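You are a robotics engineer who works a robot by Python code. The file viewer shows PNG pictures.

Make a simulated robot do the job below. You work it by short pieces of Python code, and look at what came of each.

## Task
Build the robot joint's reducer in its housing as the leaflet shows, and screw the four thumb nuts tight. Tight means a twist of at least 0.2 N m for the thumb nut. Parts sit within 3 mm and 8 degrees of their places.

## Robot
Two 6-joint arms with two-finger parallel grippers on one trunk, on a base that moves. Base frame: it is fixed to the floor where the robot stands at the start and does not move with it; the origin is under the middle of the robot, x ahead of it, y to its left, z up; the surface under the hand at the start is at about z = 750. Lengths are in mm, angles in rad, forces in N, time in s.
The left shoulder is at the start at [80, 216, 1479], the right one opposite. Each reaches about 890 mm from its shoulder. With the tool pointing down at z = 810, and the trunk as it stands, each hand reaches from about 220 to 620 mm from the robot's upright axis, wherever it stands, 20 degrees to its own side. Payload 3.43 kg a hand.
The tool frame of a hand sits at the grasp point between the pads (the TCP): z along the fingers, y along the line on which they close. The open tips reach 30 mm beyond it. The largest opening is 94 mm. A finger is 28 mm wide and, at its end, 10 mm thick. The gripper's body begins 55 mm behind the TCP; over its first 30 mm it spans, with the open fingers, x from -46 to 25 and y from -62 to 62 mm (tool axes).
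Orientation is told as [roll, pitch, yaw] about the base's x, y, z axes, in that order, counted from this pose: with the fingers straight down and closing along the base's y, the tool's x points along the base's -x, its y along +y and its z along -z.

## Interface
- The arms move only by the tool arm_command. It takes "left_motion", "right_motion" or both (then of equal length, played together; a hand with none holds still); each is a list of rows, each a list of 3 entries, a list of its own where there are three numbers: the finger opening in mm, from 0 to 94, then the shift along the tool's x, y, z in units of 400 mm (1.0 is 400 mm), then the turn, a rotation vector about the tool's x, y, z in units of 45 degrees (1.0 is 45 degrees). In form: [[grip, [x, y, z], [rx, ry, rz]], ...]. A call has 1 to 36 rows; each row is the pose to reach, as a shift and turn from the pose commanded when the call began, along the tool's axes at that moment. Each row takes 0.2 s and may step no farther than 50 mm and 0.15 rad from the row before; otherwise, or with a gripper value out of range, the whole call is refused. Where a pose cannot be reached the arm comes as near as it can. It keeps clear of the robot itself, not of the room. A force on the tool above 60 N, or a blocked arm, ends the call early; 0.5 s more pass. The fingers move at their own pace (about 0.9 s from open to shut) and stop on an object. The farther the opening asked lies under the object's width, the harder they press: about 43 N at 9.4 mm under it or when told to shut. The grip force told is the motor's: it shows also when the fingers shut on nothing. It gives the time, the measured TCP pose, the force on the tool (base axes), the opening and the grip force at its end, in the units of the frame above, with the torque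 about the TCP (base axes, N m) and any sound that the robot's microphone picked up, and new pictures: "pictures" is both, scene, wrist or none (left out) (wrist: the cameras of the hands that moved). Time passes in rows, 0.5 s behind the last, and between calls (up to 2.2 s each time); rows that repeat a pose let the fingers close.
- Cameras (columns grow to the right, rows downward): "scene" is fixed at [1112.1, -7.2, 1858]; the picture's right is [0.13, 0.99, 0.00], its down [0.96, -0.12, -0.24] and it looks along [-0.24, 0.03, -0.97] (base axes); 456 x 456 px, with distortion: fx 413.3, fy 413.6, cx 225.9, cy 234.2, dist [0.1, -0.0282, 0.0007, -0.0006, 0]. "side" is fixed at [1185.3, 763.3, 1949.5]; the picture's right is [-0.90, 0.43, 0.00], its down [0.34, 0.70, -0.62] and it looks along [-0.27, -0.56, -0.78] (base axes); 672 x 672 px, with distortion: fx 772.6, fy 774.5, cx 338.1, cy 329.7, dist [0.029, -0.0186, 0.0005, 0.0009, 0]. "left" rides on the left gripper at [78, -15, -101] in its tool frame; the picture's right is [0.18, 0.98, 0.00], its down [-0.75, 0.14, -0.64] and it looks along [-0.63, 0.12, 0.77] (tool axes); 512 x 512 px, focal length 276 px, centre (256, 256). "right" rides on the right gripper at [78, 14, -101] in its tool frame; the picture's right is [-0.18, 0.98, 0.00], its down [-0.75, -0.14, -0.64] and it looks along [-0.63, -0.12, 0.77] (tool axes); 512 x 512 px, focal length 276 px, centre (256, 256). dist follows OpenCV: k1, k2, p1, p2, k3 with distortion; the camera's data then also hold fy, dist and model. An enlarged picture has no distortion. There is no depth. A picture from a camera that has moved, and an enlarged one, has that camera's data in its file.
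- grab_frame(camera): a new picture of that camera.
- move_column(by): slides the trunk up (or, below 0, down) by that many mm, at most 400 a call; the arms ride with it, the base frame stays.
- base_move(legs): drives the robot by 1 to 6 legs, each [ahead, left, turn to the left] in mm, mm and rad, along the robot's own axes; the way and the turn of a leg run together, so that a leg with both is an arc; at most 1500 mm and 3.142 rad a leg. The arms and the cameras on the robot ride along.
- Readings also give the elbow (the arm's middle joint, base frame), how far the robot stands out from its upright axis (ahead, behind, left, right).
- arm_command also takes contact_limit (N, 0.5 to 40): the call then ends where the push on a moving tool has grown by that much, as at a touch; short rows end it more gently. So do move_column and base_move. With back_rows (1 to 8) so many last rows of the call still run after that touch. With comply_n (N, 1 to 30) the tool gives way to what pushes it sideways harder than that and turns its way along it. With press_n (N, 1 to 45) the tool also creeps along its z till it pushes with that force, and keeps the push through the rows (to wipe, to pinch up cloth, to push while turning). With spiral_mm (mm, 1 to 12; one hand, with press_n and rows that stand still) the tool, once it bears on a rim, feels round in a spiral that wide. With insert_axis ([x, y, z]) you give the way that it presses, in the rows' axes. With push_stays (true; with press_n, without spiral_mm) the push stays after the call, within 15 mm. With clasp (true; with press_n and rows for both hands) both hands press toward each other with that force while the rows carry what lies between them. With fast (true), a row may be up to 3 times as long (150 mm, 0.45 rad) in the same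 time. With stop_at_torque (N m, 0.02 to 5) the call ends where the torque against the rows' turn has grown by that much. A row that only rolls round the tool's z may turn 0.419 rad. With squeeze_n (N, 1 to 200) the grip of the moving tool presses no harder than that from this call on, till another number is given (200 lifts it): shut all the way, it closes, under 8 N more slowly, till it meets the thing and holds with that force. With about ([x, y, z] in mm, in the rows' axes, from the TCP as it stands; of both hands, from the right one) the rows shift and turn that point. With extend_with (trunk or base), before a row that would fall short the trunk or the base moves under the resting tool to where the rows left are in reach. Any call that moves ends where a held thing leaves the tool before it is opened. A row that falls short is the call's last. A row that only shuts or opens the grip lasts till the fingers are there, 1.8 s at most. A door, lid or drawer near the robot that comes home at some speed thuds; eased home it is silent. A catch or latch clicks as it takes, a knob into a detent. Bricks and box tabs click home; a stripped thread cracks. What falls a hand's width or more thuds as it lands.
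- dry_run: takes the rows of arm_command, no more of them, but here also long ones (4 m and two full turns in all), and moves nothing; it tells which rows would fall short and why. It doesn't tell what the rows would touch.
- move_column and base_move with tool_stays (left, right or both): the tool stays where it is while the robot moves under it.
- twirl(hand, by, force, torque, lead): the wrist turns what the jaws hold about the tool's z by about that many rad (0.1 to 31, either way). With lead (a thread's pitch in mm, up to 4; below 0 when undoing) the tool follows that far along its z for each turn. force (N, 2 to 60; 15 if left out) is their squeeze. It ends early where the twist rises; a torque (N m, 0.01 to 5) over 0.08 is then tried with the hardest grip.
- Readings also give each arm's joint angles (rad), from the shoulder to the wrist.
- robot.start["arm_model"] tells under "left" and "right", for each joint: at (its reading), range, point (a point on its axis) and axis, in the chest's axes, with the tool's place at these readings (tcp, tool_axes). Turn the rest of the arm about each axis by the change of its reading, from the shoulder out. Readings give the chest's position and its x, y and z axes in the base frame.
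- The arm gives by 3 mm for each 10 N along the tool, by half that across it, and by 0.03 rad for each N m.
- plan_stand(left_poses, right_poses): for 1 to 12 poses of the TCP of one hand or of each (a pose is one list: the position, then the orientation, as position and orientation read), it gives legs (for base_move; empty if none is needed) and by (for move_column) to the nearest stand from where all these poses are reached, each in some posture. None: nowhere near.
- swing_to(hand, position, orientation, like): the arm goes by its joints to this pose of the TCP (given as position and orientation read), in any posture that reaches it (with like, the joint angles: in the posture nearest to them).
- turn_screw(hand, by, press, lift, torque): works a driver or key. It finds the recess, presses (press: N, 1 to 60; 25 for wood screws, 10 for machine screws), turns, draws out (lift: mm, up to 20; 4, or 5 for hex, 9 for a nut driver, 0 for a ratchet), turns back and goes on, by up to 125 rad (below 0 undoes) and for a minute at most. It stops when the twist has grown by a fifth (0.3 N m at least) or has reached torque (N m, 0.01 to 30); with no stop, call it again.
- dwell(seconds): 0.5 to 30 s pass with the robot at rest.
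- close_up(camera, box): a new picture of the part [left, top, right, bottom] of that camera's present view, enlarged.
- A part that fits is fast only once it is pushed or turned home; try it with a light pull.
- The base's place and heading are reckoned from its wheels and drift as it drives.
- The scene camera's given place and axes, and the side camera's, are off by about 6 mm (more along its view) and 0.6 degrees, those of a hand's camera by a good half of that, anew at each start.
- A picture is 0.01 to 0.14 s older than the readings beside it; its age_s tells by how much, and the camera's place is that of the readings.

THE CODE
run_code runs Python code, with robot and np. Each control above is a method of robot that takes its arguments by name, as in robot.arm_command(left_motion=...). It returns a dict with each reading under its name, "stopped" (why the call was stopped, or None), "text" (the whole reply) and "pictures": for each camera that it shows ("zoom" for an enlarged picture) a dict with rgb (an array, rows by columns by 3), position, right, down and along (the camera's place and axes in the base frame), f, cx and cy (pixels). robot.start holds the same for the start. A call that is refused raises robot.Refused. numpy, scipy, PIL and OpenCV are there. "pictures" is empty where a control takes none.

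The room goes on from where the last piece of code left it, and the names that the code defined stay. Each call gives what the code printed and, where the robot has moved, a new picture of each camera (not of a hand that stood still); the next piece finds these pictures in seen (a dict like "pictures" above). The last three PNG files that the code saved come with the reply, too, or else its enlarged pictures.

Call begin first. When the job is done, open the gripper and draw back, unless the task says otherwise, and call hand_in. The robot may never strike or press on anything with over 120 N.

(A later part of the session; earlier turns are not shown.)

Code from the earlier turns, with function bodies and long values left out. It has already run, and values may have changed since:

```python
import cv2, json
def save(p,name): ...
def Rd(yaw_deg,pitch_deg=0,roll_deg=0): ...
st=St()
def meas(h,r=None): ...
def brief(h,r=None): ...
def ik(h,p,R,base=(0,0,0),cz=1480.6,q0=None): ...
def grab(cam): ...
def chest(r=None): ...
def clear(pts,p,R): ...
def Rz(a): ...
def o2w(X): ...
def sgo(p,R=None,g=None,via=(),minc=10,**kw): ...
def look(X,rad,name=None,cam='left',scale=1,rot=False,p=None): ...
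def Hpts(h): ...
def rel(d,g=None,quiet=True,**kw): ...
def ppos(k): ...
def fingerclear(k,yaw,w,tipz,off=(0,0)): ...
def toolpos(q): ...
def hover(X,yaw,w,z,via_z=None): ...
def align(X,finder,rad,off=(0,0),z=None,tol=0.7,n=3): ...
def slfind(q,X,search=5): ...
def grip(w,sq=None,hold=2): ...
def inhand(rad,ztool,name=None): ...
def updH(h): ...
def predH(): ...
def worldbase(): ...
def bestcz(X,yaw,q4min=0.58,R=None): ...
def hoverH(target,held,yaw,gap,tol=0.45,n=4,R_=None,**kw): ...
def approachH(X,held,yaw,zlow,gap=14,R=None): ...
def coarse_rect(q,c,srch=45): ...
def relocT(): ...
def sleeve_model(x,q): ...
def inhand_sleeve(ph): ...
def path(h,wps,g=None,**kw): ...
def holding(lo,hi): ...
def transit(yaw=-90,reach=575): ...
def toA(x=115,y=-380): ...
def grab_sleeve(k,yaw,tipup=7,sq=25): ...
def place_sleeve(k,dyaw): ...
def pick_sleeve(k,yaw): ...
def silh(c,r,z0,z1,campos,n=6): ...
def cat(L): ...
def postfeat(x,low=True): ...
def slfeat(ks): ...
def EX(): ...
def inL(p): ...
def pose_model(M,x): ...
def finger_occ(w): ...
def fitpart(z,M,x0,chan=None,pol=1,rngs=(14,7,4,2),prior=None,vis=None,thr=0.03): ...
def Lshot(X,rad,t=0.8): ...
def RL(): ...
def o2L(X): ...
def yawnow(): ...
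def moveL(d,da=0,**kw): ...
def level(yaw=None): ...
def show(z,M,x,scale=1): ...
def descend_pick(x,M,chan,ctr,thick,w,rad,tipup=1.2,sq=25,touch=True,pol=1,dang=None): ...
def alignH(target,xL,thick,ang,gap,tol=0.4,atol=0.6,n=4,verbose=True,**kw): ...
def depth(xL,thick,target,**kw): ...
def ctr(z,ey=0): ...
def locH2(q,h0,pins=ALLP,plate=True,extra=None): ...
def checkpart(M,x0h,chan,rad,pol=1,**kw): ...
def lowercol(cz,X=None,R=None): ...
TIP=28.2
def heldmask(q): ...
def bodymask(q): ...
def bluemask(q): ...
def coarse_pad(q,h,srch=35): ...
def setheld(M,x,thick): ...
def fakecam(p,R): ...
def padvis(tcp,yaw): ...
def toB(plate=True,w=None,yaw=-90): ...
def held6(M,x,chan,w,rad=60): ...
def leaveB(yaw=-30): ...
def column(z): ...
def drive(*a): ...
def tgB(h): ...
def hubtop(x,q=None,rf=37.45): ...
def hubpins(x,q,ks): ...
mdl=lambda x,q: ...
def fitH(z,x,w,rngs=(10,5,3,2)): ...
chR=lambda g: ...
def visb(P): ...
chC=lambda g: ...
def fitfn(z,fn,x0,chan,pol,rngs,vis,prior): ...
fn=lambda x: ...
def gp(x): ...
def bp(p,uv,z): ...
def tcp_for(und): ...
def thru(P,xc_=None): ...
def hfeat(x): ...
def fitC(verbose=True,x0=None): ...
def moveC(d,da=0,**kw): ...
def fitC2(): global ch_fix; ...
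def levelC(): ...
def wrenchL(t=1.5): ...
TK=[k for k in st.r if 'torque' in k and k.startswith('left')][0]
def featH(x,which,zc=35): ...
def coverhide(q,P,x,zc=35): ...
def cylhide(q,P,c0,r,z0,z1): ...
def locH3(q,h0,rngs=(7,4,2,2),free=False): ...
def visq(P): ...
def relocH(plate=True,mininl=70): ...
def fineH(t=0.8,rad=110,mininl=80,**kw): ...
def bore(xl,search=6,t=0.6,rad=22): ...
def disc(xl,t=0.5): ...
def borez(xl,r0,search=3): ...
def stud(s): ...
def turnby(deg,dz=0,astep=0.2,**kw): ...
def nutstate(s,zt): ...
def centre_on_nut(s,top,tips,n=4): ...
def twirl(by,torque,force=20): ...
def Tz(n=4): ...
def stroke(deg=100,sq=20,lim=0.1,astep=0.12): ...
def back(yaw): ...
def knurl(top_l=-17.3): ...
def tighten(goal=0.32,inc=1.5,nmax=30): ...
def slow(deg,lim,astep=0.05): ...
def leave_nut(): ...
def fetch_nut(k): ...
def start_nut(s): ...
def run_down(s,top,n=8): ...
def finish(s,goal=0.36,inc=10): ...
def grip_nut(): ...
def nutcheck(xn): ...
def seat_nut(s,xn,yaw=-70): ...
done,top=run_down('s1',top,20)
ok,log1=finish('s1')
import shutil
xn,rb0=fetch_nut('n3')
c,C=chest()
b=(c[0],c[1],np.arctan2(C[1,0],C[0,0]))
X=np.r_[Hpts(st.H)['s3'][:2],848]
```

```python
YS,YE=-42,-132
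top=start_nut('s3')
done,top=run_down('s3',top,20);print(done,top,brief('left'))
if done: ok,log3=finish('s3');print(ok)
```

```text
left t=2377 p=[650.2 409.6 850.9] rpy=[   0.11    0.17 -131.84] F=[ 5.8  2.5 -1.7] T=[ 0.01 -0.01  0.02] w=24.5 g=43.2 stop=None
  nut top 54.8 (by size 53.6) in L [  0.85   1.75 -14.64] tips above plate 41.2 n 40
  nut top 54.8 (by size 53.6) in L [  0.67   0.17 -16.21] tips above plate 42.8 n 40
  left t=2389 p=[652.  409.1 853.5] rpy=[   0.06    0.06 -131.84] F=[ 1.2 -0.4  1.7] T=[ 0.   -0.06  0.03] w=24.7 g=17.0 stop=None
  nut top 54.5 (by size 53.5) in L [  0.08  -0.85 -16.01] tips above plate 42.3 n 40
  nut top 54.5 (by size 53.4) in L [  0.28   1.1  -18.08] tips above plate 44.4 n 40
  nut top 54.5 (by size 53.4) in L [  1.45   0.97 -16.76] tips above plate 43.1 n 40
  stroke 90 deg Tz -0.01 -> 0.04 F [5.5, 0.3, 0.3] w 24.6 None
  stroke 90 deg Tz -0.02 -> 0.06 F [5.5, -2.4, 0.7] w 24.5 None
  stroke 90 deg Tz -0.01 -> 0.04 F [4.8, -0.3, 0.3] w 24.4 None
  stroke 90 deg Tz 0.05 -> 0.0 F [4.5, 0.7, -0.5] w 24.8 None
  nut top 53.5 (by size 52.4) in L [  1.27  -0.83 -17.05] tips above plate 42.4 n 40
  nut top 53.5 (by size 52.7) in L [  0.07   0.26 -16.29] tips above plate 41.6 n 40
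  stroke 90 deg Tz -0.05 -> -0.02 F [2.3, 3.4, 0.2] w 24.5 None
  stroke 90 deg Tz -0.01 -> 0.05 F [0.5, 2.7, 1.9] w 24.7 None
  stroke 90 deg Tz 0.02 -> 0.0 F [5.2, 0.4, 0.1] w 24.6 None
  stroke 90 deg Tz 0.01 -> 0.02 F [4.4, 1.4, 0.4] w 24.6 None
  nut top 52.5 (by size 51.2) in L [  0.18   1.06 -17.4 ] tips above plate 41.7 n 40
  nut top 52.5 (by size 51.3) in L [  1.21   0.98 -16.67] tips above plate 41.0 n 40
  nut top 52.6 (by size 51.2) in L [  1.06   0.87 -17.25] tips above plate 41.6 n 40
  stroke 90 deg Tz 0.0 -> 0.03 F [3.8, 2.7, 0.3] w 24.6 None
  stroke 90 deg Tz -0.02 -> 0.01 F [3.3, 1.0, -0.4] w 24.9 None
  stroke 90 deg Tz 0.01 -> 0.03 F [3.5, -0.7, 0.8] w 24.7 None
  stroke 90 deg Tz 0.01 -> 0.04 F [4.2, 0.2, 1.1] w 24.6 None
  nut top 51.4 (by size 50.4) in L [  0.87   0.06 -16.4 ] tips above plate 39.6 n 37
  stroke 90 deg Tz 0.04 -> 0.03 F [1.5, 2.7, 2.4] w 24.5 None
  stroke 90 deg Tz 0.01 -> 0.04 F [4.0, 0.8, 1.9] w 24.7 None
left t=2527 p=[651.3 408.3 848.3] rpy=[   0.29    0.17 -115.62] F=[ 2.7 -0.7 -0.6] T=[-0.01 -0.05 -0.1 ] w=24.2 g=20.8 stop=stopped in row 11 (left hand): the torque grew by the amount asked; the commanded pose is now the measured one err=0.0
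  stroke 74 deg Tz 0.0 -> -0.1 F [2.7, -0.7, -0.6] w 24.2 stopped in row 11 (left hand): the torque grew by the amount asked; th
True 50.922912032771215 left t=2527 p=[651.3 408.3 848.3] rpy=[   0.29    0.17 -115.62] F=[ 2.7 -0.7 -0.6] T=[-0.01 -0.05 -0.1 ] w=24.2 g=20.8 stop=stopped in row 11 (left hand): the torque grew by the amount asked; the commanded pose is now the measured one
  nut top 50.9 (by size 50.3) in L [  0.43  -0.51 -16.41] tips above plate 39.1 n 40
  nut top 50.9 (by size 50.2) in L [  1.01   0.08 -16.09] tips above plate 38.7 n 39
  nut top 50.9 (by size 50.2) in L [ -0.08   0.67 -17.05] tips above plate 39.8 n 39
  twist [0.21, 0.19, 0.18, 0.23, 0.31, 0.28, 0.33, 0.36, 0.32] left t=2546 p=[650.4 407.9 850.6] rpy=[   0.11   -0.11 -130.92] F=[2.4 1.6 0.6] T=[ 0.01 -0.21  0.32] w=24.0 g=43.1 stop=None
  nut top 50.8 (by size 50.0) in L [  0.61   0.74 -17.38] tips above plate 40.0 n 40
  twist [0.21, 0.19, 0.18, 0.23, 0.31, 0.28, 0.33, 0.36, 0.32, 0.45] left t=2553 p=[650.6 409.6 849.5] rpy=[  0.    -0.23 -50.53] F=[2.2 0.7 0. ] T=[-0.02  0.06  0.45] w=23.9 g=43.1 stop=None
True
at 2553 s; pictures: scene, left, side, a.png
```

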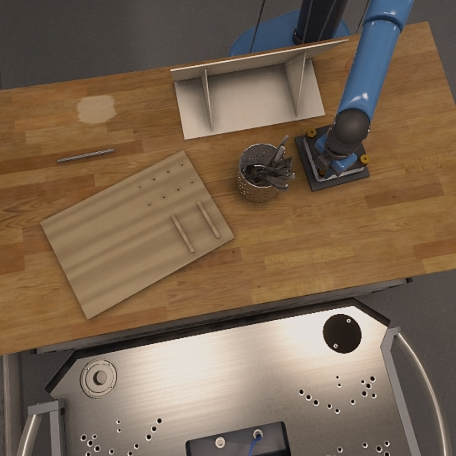

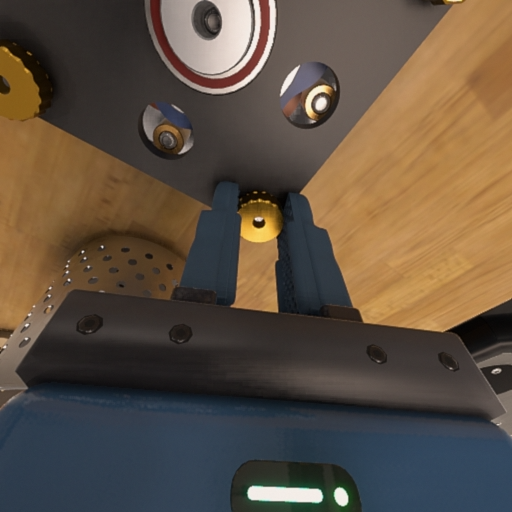

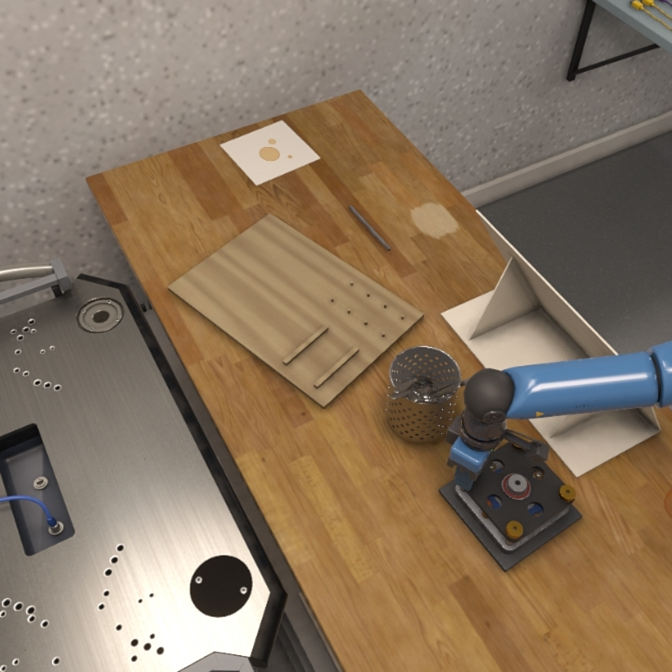

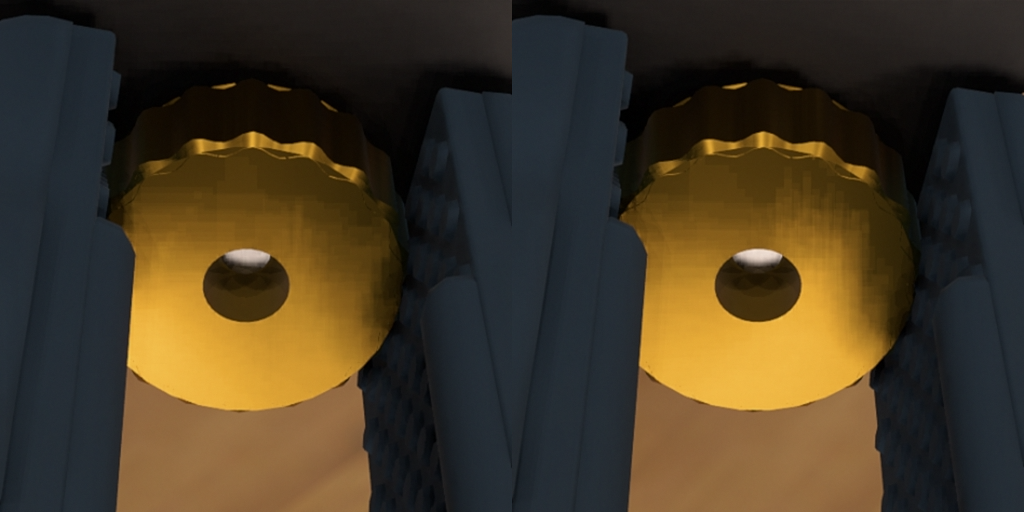

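```python
def up_from_nut():
    grip(40,hold=4);p,R=st.cmd['left']
    path('left',[(p,Rd(-70))],quiet=True,astep=0.25)
    sgo([p[0],p[1],880],quiet=True,step=10)
res={}
up_from_nut()
for s in ('s0','s2','s1'):
    X=Hpts(st.H)[s];p=st.cmd['left'][0]
    sgo([X[0],X[1],880],Rd(-70),quiet=True,step=20)
    sgo([X[0],X[1],868],quiet=True,step=6,hold=1,contact_limit=5)
    top,cL,z=centre_on_nut(s,51,57,n=2)
    r=moveL([0,0,40.3-(top-cL[2]-TIP)],step=3,contact_limit=4,hold=1)
    if r['stopped']: raise RuntimeError('touched')
    top,cL,z=centre_on_nut(s,51,40,n=3)
    grip(0,42,hold=6);holding(22,28);t0=st.r[TK][2]
    r=turnby(-4,0,astep=0.035,stop_at_torque=0.7);res[s]=(t0,st.r[TK][2],round(top,1));print(s,res[s],brief('left'))
    up_from_nut()
print(res)
```

```text
nut top 50.9 (by size 49.9) in L [  0.67   2.55 -35.46] tips above plate 58.1 n 40
  nut top 50.8 (by size 49.6) in L [  0.47   0.57 -34.62] tips above plate 57.2 n 39
  nut top 50.4 (by size 48.6) in L [  1.21   0.69 -15.93] tips above plate 38.1 n 39
  nut top 50.1 (by size 48.5) in L [  0.48   1.48 -18.46] tips above plate 40.4 n 38
  nut top 50.1 (by size 48.5) in L [  0.97   0.55 -18.15] tips above plate 40.0 n 38
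s0 (-0.01, 0.22, np.float64(50.1)) left t=2570 p=[617.7 516.6 851.1] rpy=[ -0.23  -0.11 -72.88] F=[-3.2 -0.7  1.1] T=[-0.02  0.01  0.22] w=24.3 g=42.6 stop=None
Traceback (most recent call last):
  File "code167", line 9, in <module>
    sgo([X[0],X[1],880],Rd(-70),quiet=True,step=20)
    ~~~^^^^^^^^^^^^^^^^^^^^^^^^^^^^^^^^^^^^^^^^^^^^
  File "code29", line 18, in sgo
    raise RuntimeError(f'unsafe: ikerr {em:.1f} clear {m} elbow {el} q4 {q4:.2f}')
RuntimeError: unsafe: ikerr 0.0 clear [120  29   7  59  58  73  86  54] elbow 265 q4 1.20
at 2573 s; pictures: scene, left, side, 3191_zoom.png, 3195_zoom.png, 3197_zoom.png
```

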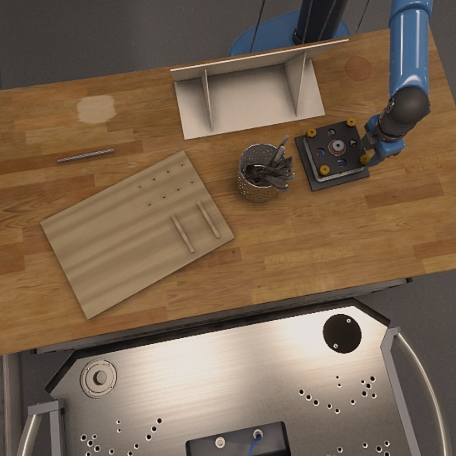

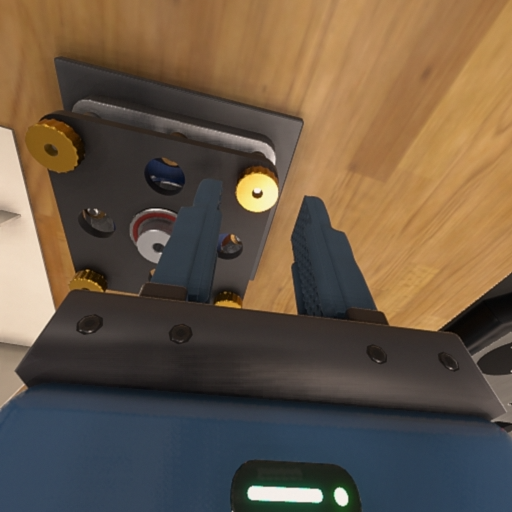

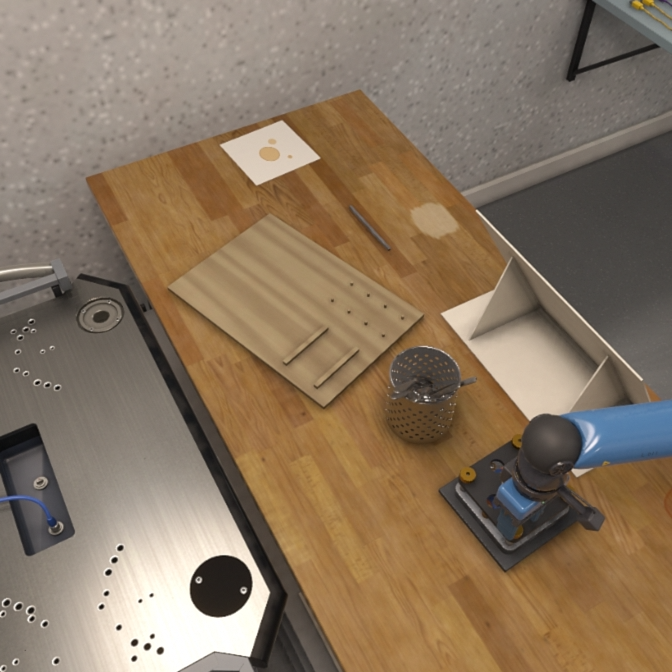

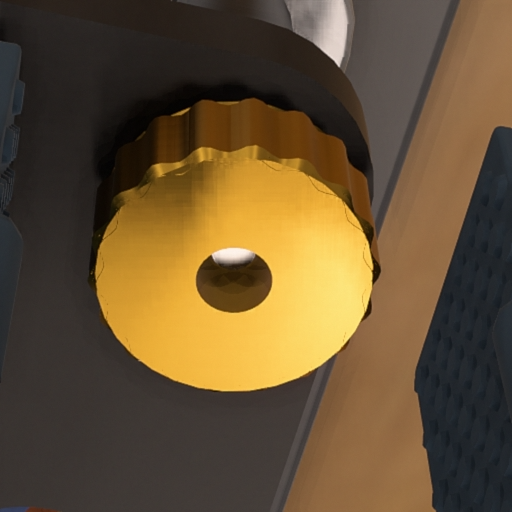

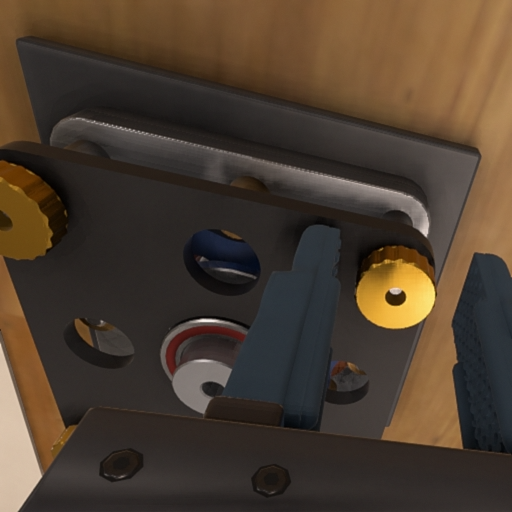

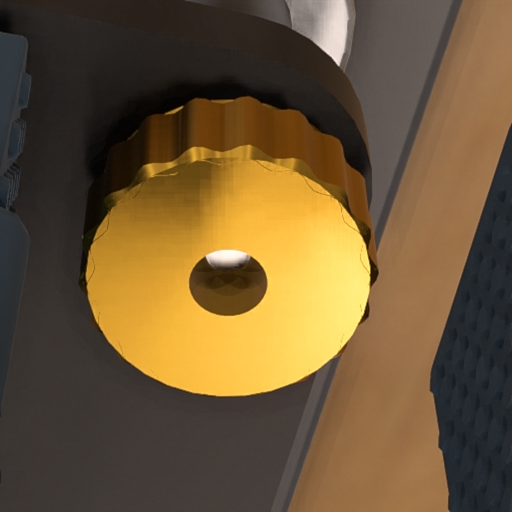

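```python
def test_nut(s,lim=0.33):
    X=Hpts(st.H)[s]
    sgo([X[0],X[1],880],Rd(-70),quiet=True,step=20)
    sgo([X[0],X[1],868],quiet=True,step=6,hold=1,contact_limit=5)
    top,cL,z=centre_on_nut(s,51,57,n=2)
    r=moveL([0,0,40.8-(top-cL[2]-TIP)],step=3,contact_limit=4,hold=1)
    if r['stopped']: raise RuntimeError('touched')
    top,cL,z=centre_on_nut(s,51,40,n=3)
    grip(0,42,hold=6);holding(22,28)
    r,d=slow(20,lim,0.035);res[s]=(bool(r['stopped']),round(d,1),round(top,1));print(s,res[s])
    up_from_nut()
test_nut('s0')
column(1505)
p=st.cmd['left'][0];sgo([p[0],p[1],900],quiet=True)
test_nut('s1');test_nut('s2')
print(res)
```

```text
nut top 50.8 (by size 50.5) in L [  1.44   0.16 -35.75] tips above plate 58.4 n 39
  nut top 50.5 (by size 50.1) in L [  1.38   0.04 -34.5 ] tips above plate 56.8 n 39
  nut top 49.9 (by size 48.4) in L [  0.47   1.76 -18.29] tips above plate 40.0 n 38
  nut top 50.1 (by size 48.2) in L [  0.62   0.48 -17.32] tips above plate 39.3 n 39
left t=2585 p=[617.4 517.4 850.4] rpy=[ -0.23  -0.17 -84.45] F=[-1.3 -0.2 -0.2] T=[-0.05 -0.01 -0.04] w=23.7 g=42.4 stop=stopped in row 9 (left hand): the torque grew by the amount asked; the commanded pose is now the measured one err=0.0
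  turned 14.7 deg Tz -0.01 -> -0.04 F [-1.3, -0.2, -0.2] w 23.7 stopped in row 9 (left hand): the torque grew by the amount asked; the
s0 (True, np.float64(14.7), np.float64(50.1))
  nut top 51.5 (by size 50.5) in L [  1.3   -0.19 -36.13] tips above plate 59.5 n 39
  nut top 51.4 (by size 50.4) in L [  0.76   0.01 -33.84] tips above plate 57.0 n 39
  nut top 51.6 (by size 50.4) in L [  0.62   1.14 -17.05] tips above plate 40.4 n 39
left t=2604 p=[510.8 482.4 849.8] rpy=[  0.11   0.06 -86.4 ] F=[0.8 0.4 0.2] T=[-0.02 -0.04 -0.09] w=24.0 g=42.9 stop=stopped in row 9 (left hand): the torque grew by the amount asked; the commanded pose is now the measured one err=0.0
  turned 17.0 deg Tz -0.01 -> -0.09 F [0.8, 0.4, 0.2] w 24.0 stopped in row 9 (left hand): the torque grew by the amount asked; the
s1 (True, np.float64(17.0), np.float64(51.6))
  nut top 50.9 (by size 50.9) in L [  1.74   0.69 -36.88] tips above plate 59.6 n 39
  nut top 50.9 (by size 51.1) in L [  0.33  -0.1  -34.5 ] tips above plate 57.2 n 39
  nut top 51.1 (by size 50.9) in L [ -0.26  -0.02 -16.87] tips above plate 39.7 n 39
  nut top 51.0 (by size 50.9) in L [ -0.34  -0.05 -16.97] tips above plate 39.8 n 39
  nut top 50.8 (by size 50.7) in L [  0.88   0.58 -16.82] tips above plate 39.4 n 39
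left t=2623 p=[544.6 376.  849.5] rpy=[  0.06   0.17 -83.31] F=[1.5 1.2 0.4] T=[ 0.01 -0.04 -0.06] w=23.7 g=42.6 stop=stopped in row 8 (left hand): the torque grew by the amount asked; the commanded pose is now the measured one err=0.0
  turned 13.6 deg Tz 0.0 -> -0.06 F [1.5, 1.2, 0.4] w 23.7 stopped in row 8 (left hand): the torque grew by the amount asked; the
s2 (True, np.float64(13.6), np.float64(50.8))
{'s0': (True, np.float64(14.7), np.float64(50.1)), 's1': (True, np.float64(17.0), np.float64(51.6)), 's2': (True, np.float64(13.6), np.float64(50.8))}
at 2626 s; pictures: scene, right, left, side, 3284_zoom.png, 3288_zoom.png, 3290_zoom.png
```

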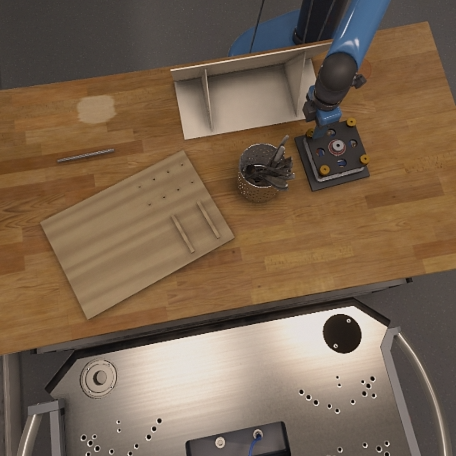

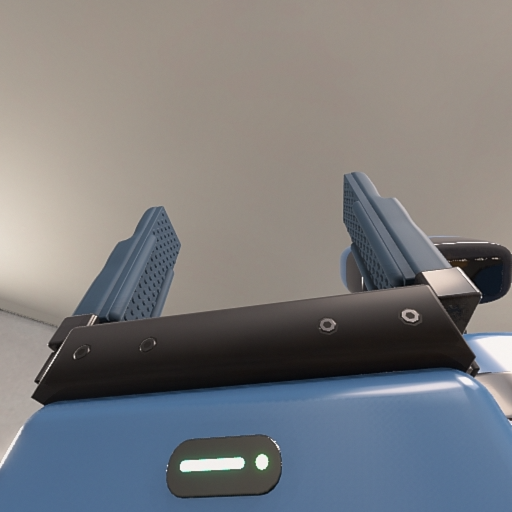

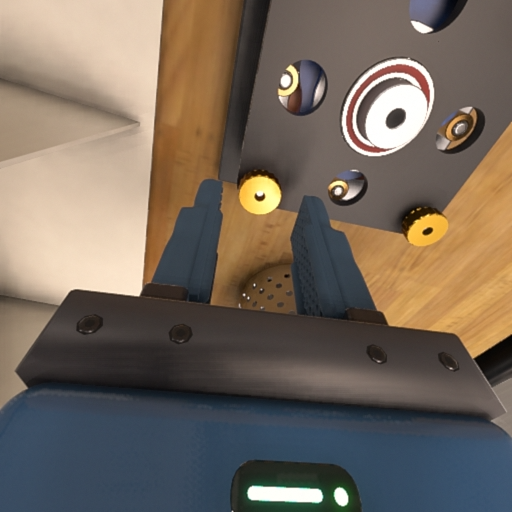

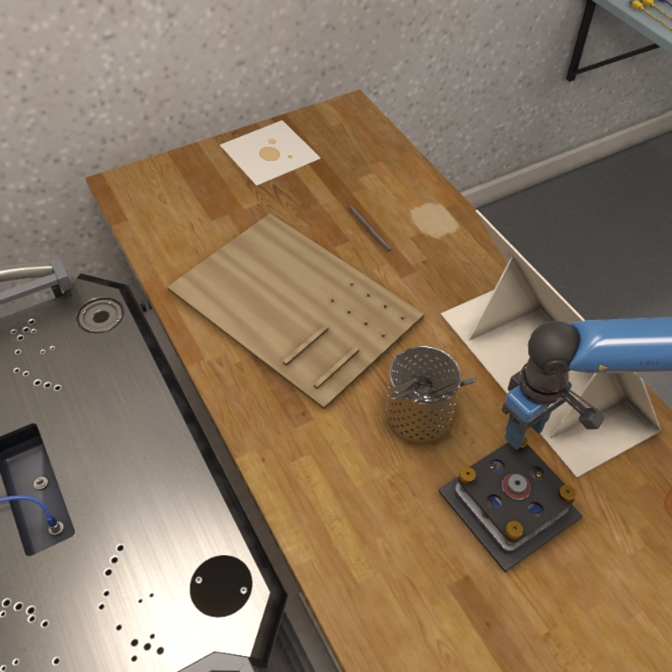

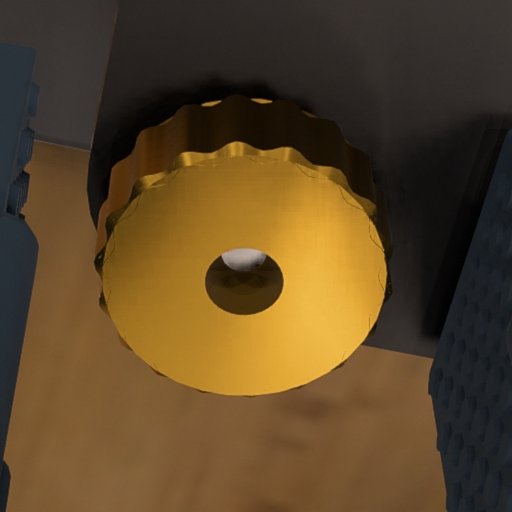

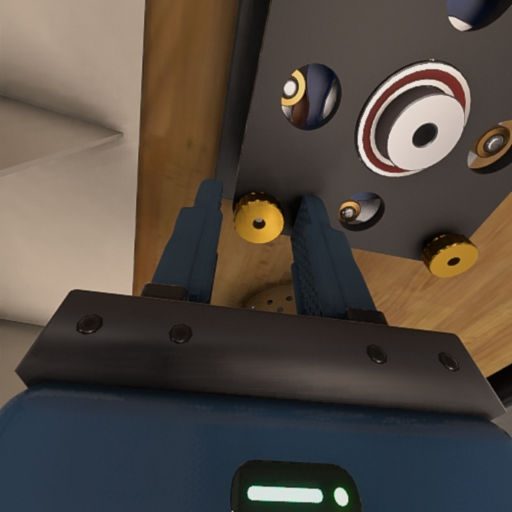

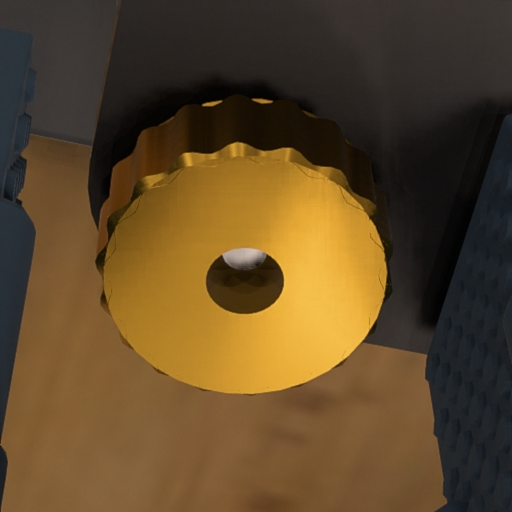

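```python
sgo([st.H[0],st.H[1],895],Rd(-72),quiet=True,step=15);grip(90,hold=4)
q,h,tt,R=fineH();print(h,q['inf']);save(q,'a.png')
leaveB(-70)
transit(-75)
p=st.cmd['left'][0];sgo(p+[-60,110,0],quiet=True)
print(brief('left'),o2w(meas('left')[0]))
zz=look((667.5,360,800),110,cam='side',name='b.png',scale=1.4)
a=robot.start['pictures']['scene']['rgb'];b=grab('scene')['rgb']
cv2.imwrite('c.png',cv2.resize(np.hstack([a,b])[...,::-1],None,fx=1.6,fy=1.6))
```

```text
[582.61 444.59   0.31   0.66] {'inl': 215, 'n': 272, 'rms': 0.36, 'pins': 0}
left t=2636 p=[ 614.8  671.8 1059.4] rpy=[  0.17   0.   -74.66] F=[-0.1 -0.7  0.2] T=[ 0.   -0.03 -0.01] w=90.0 g=0.0 stop=None [ 739.8   578.59 1059.4 ]
at 2636 s; pictures: scene, left, side, a.png, b.png, c.png
```

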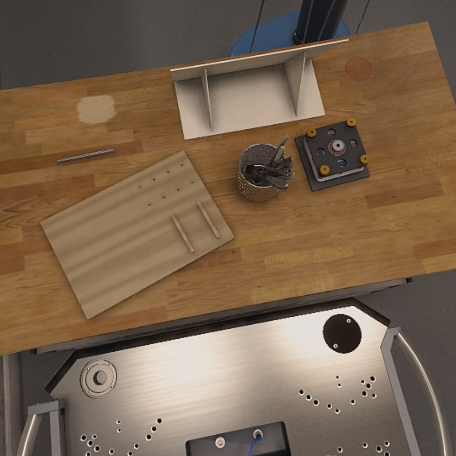

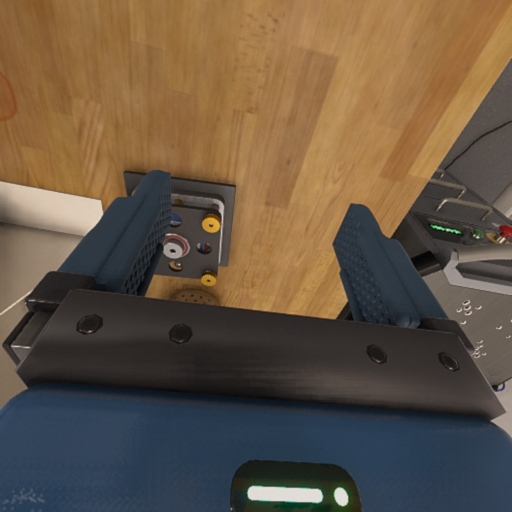

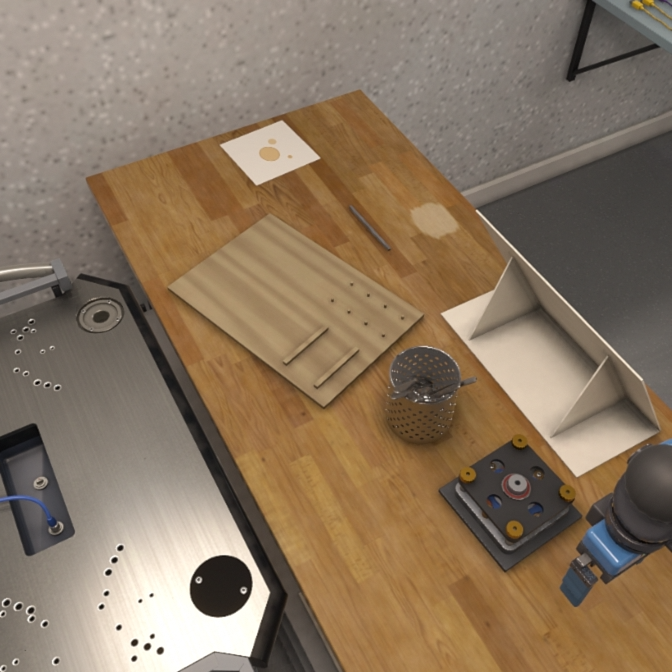

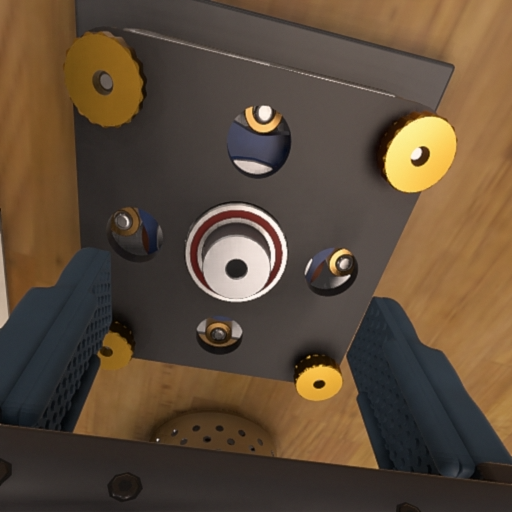

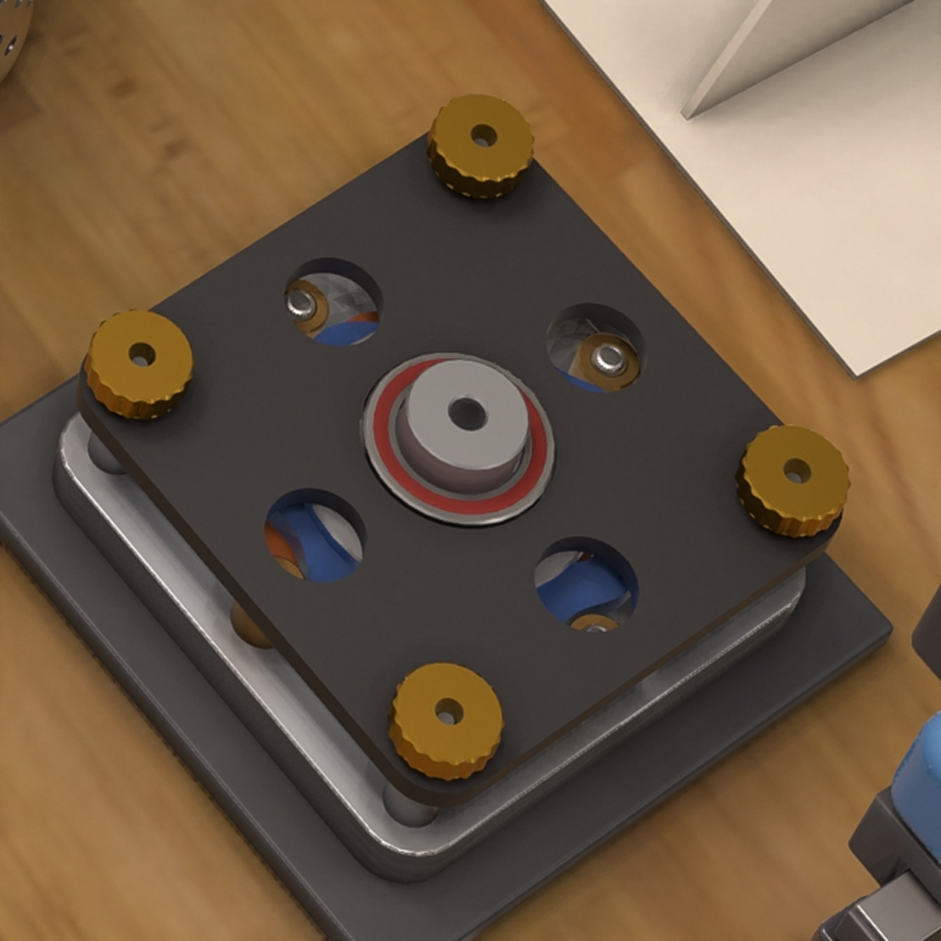

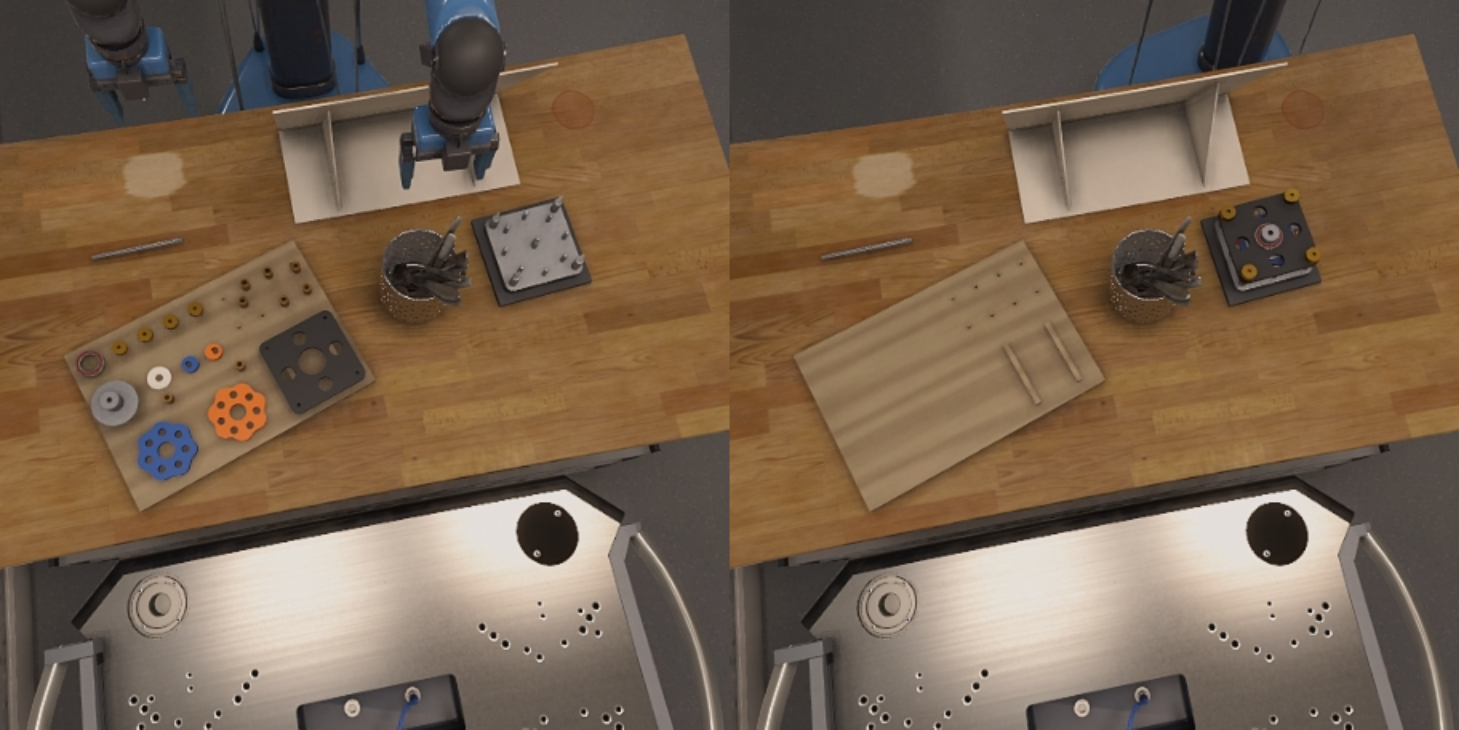

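Request:
hand_in()

```text
Handed in.
```

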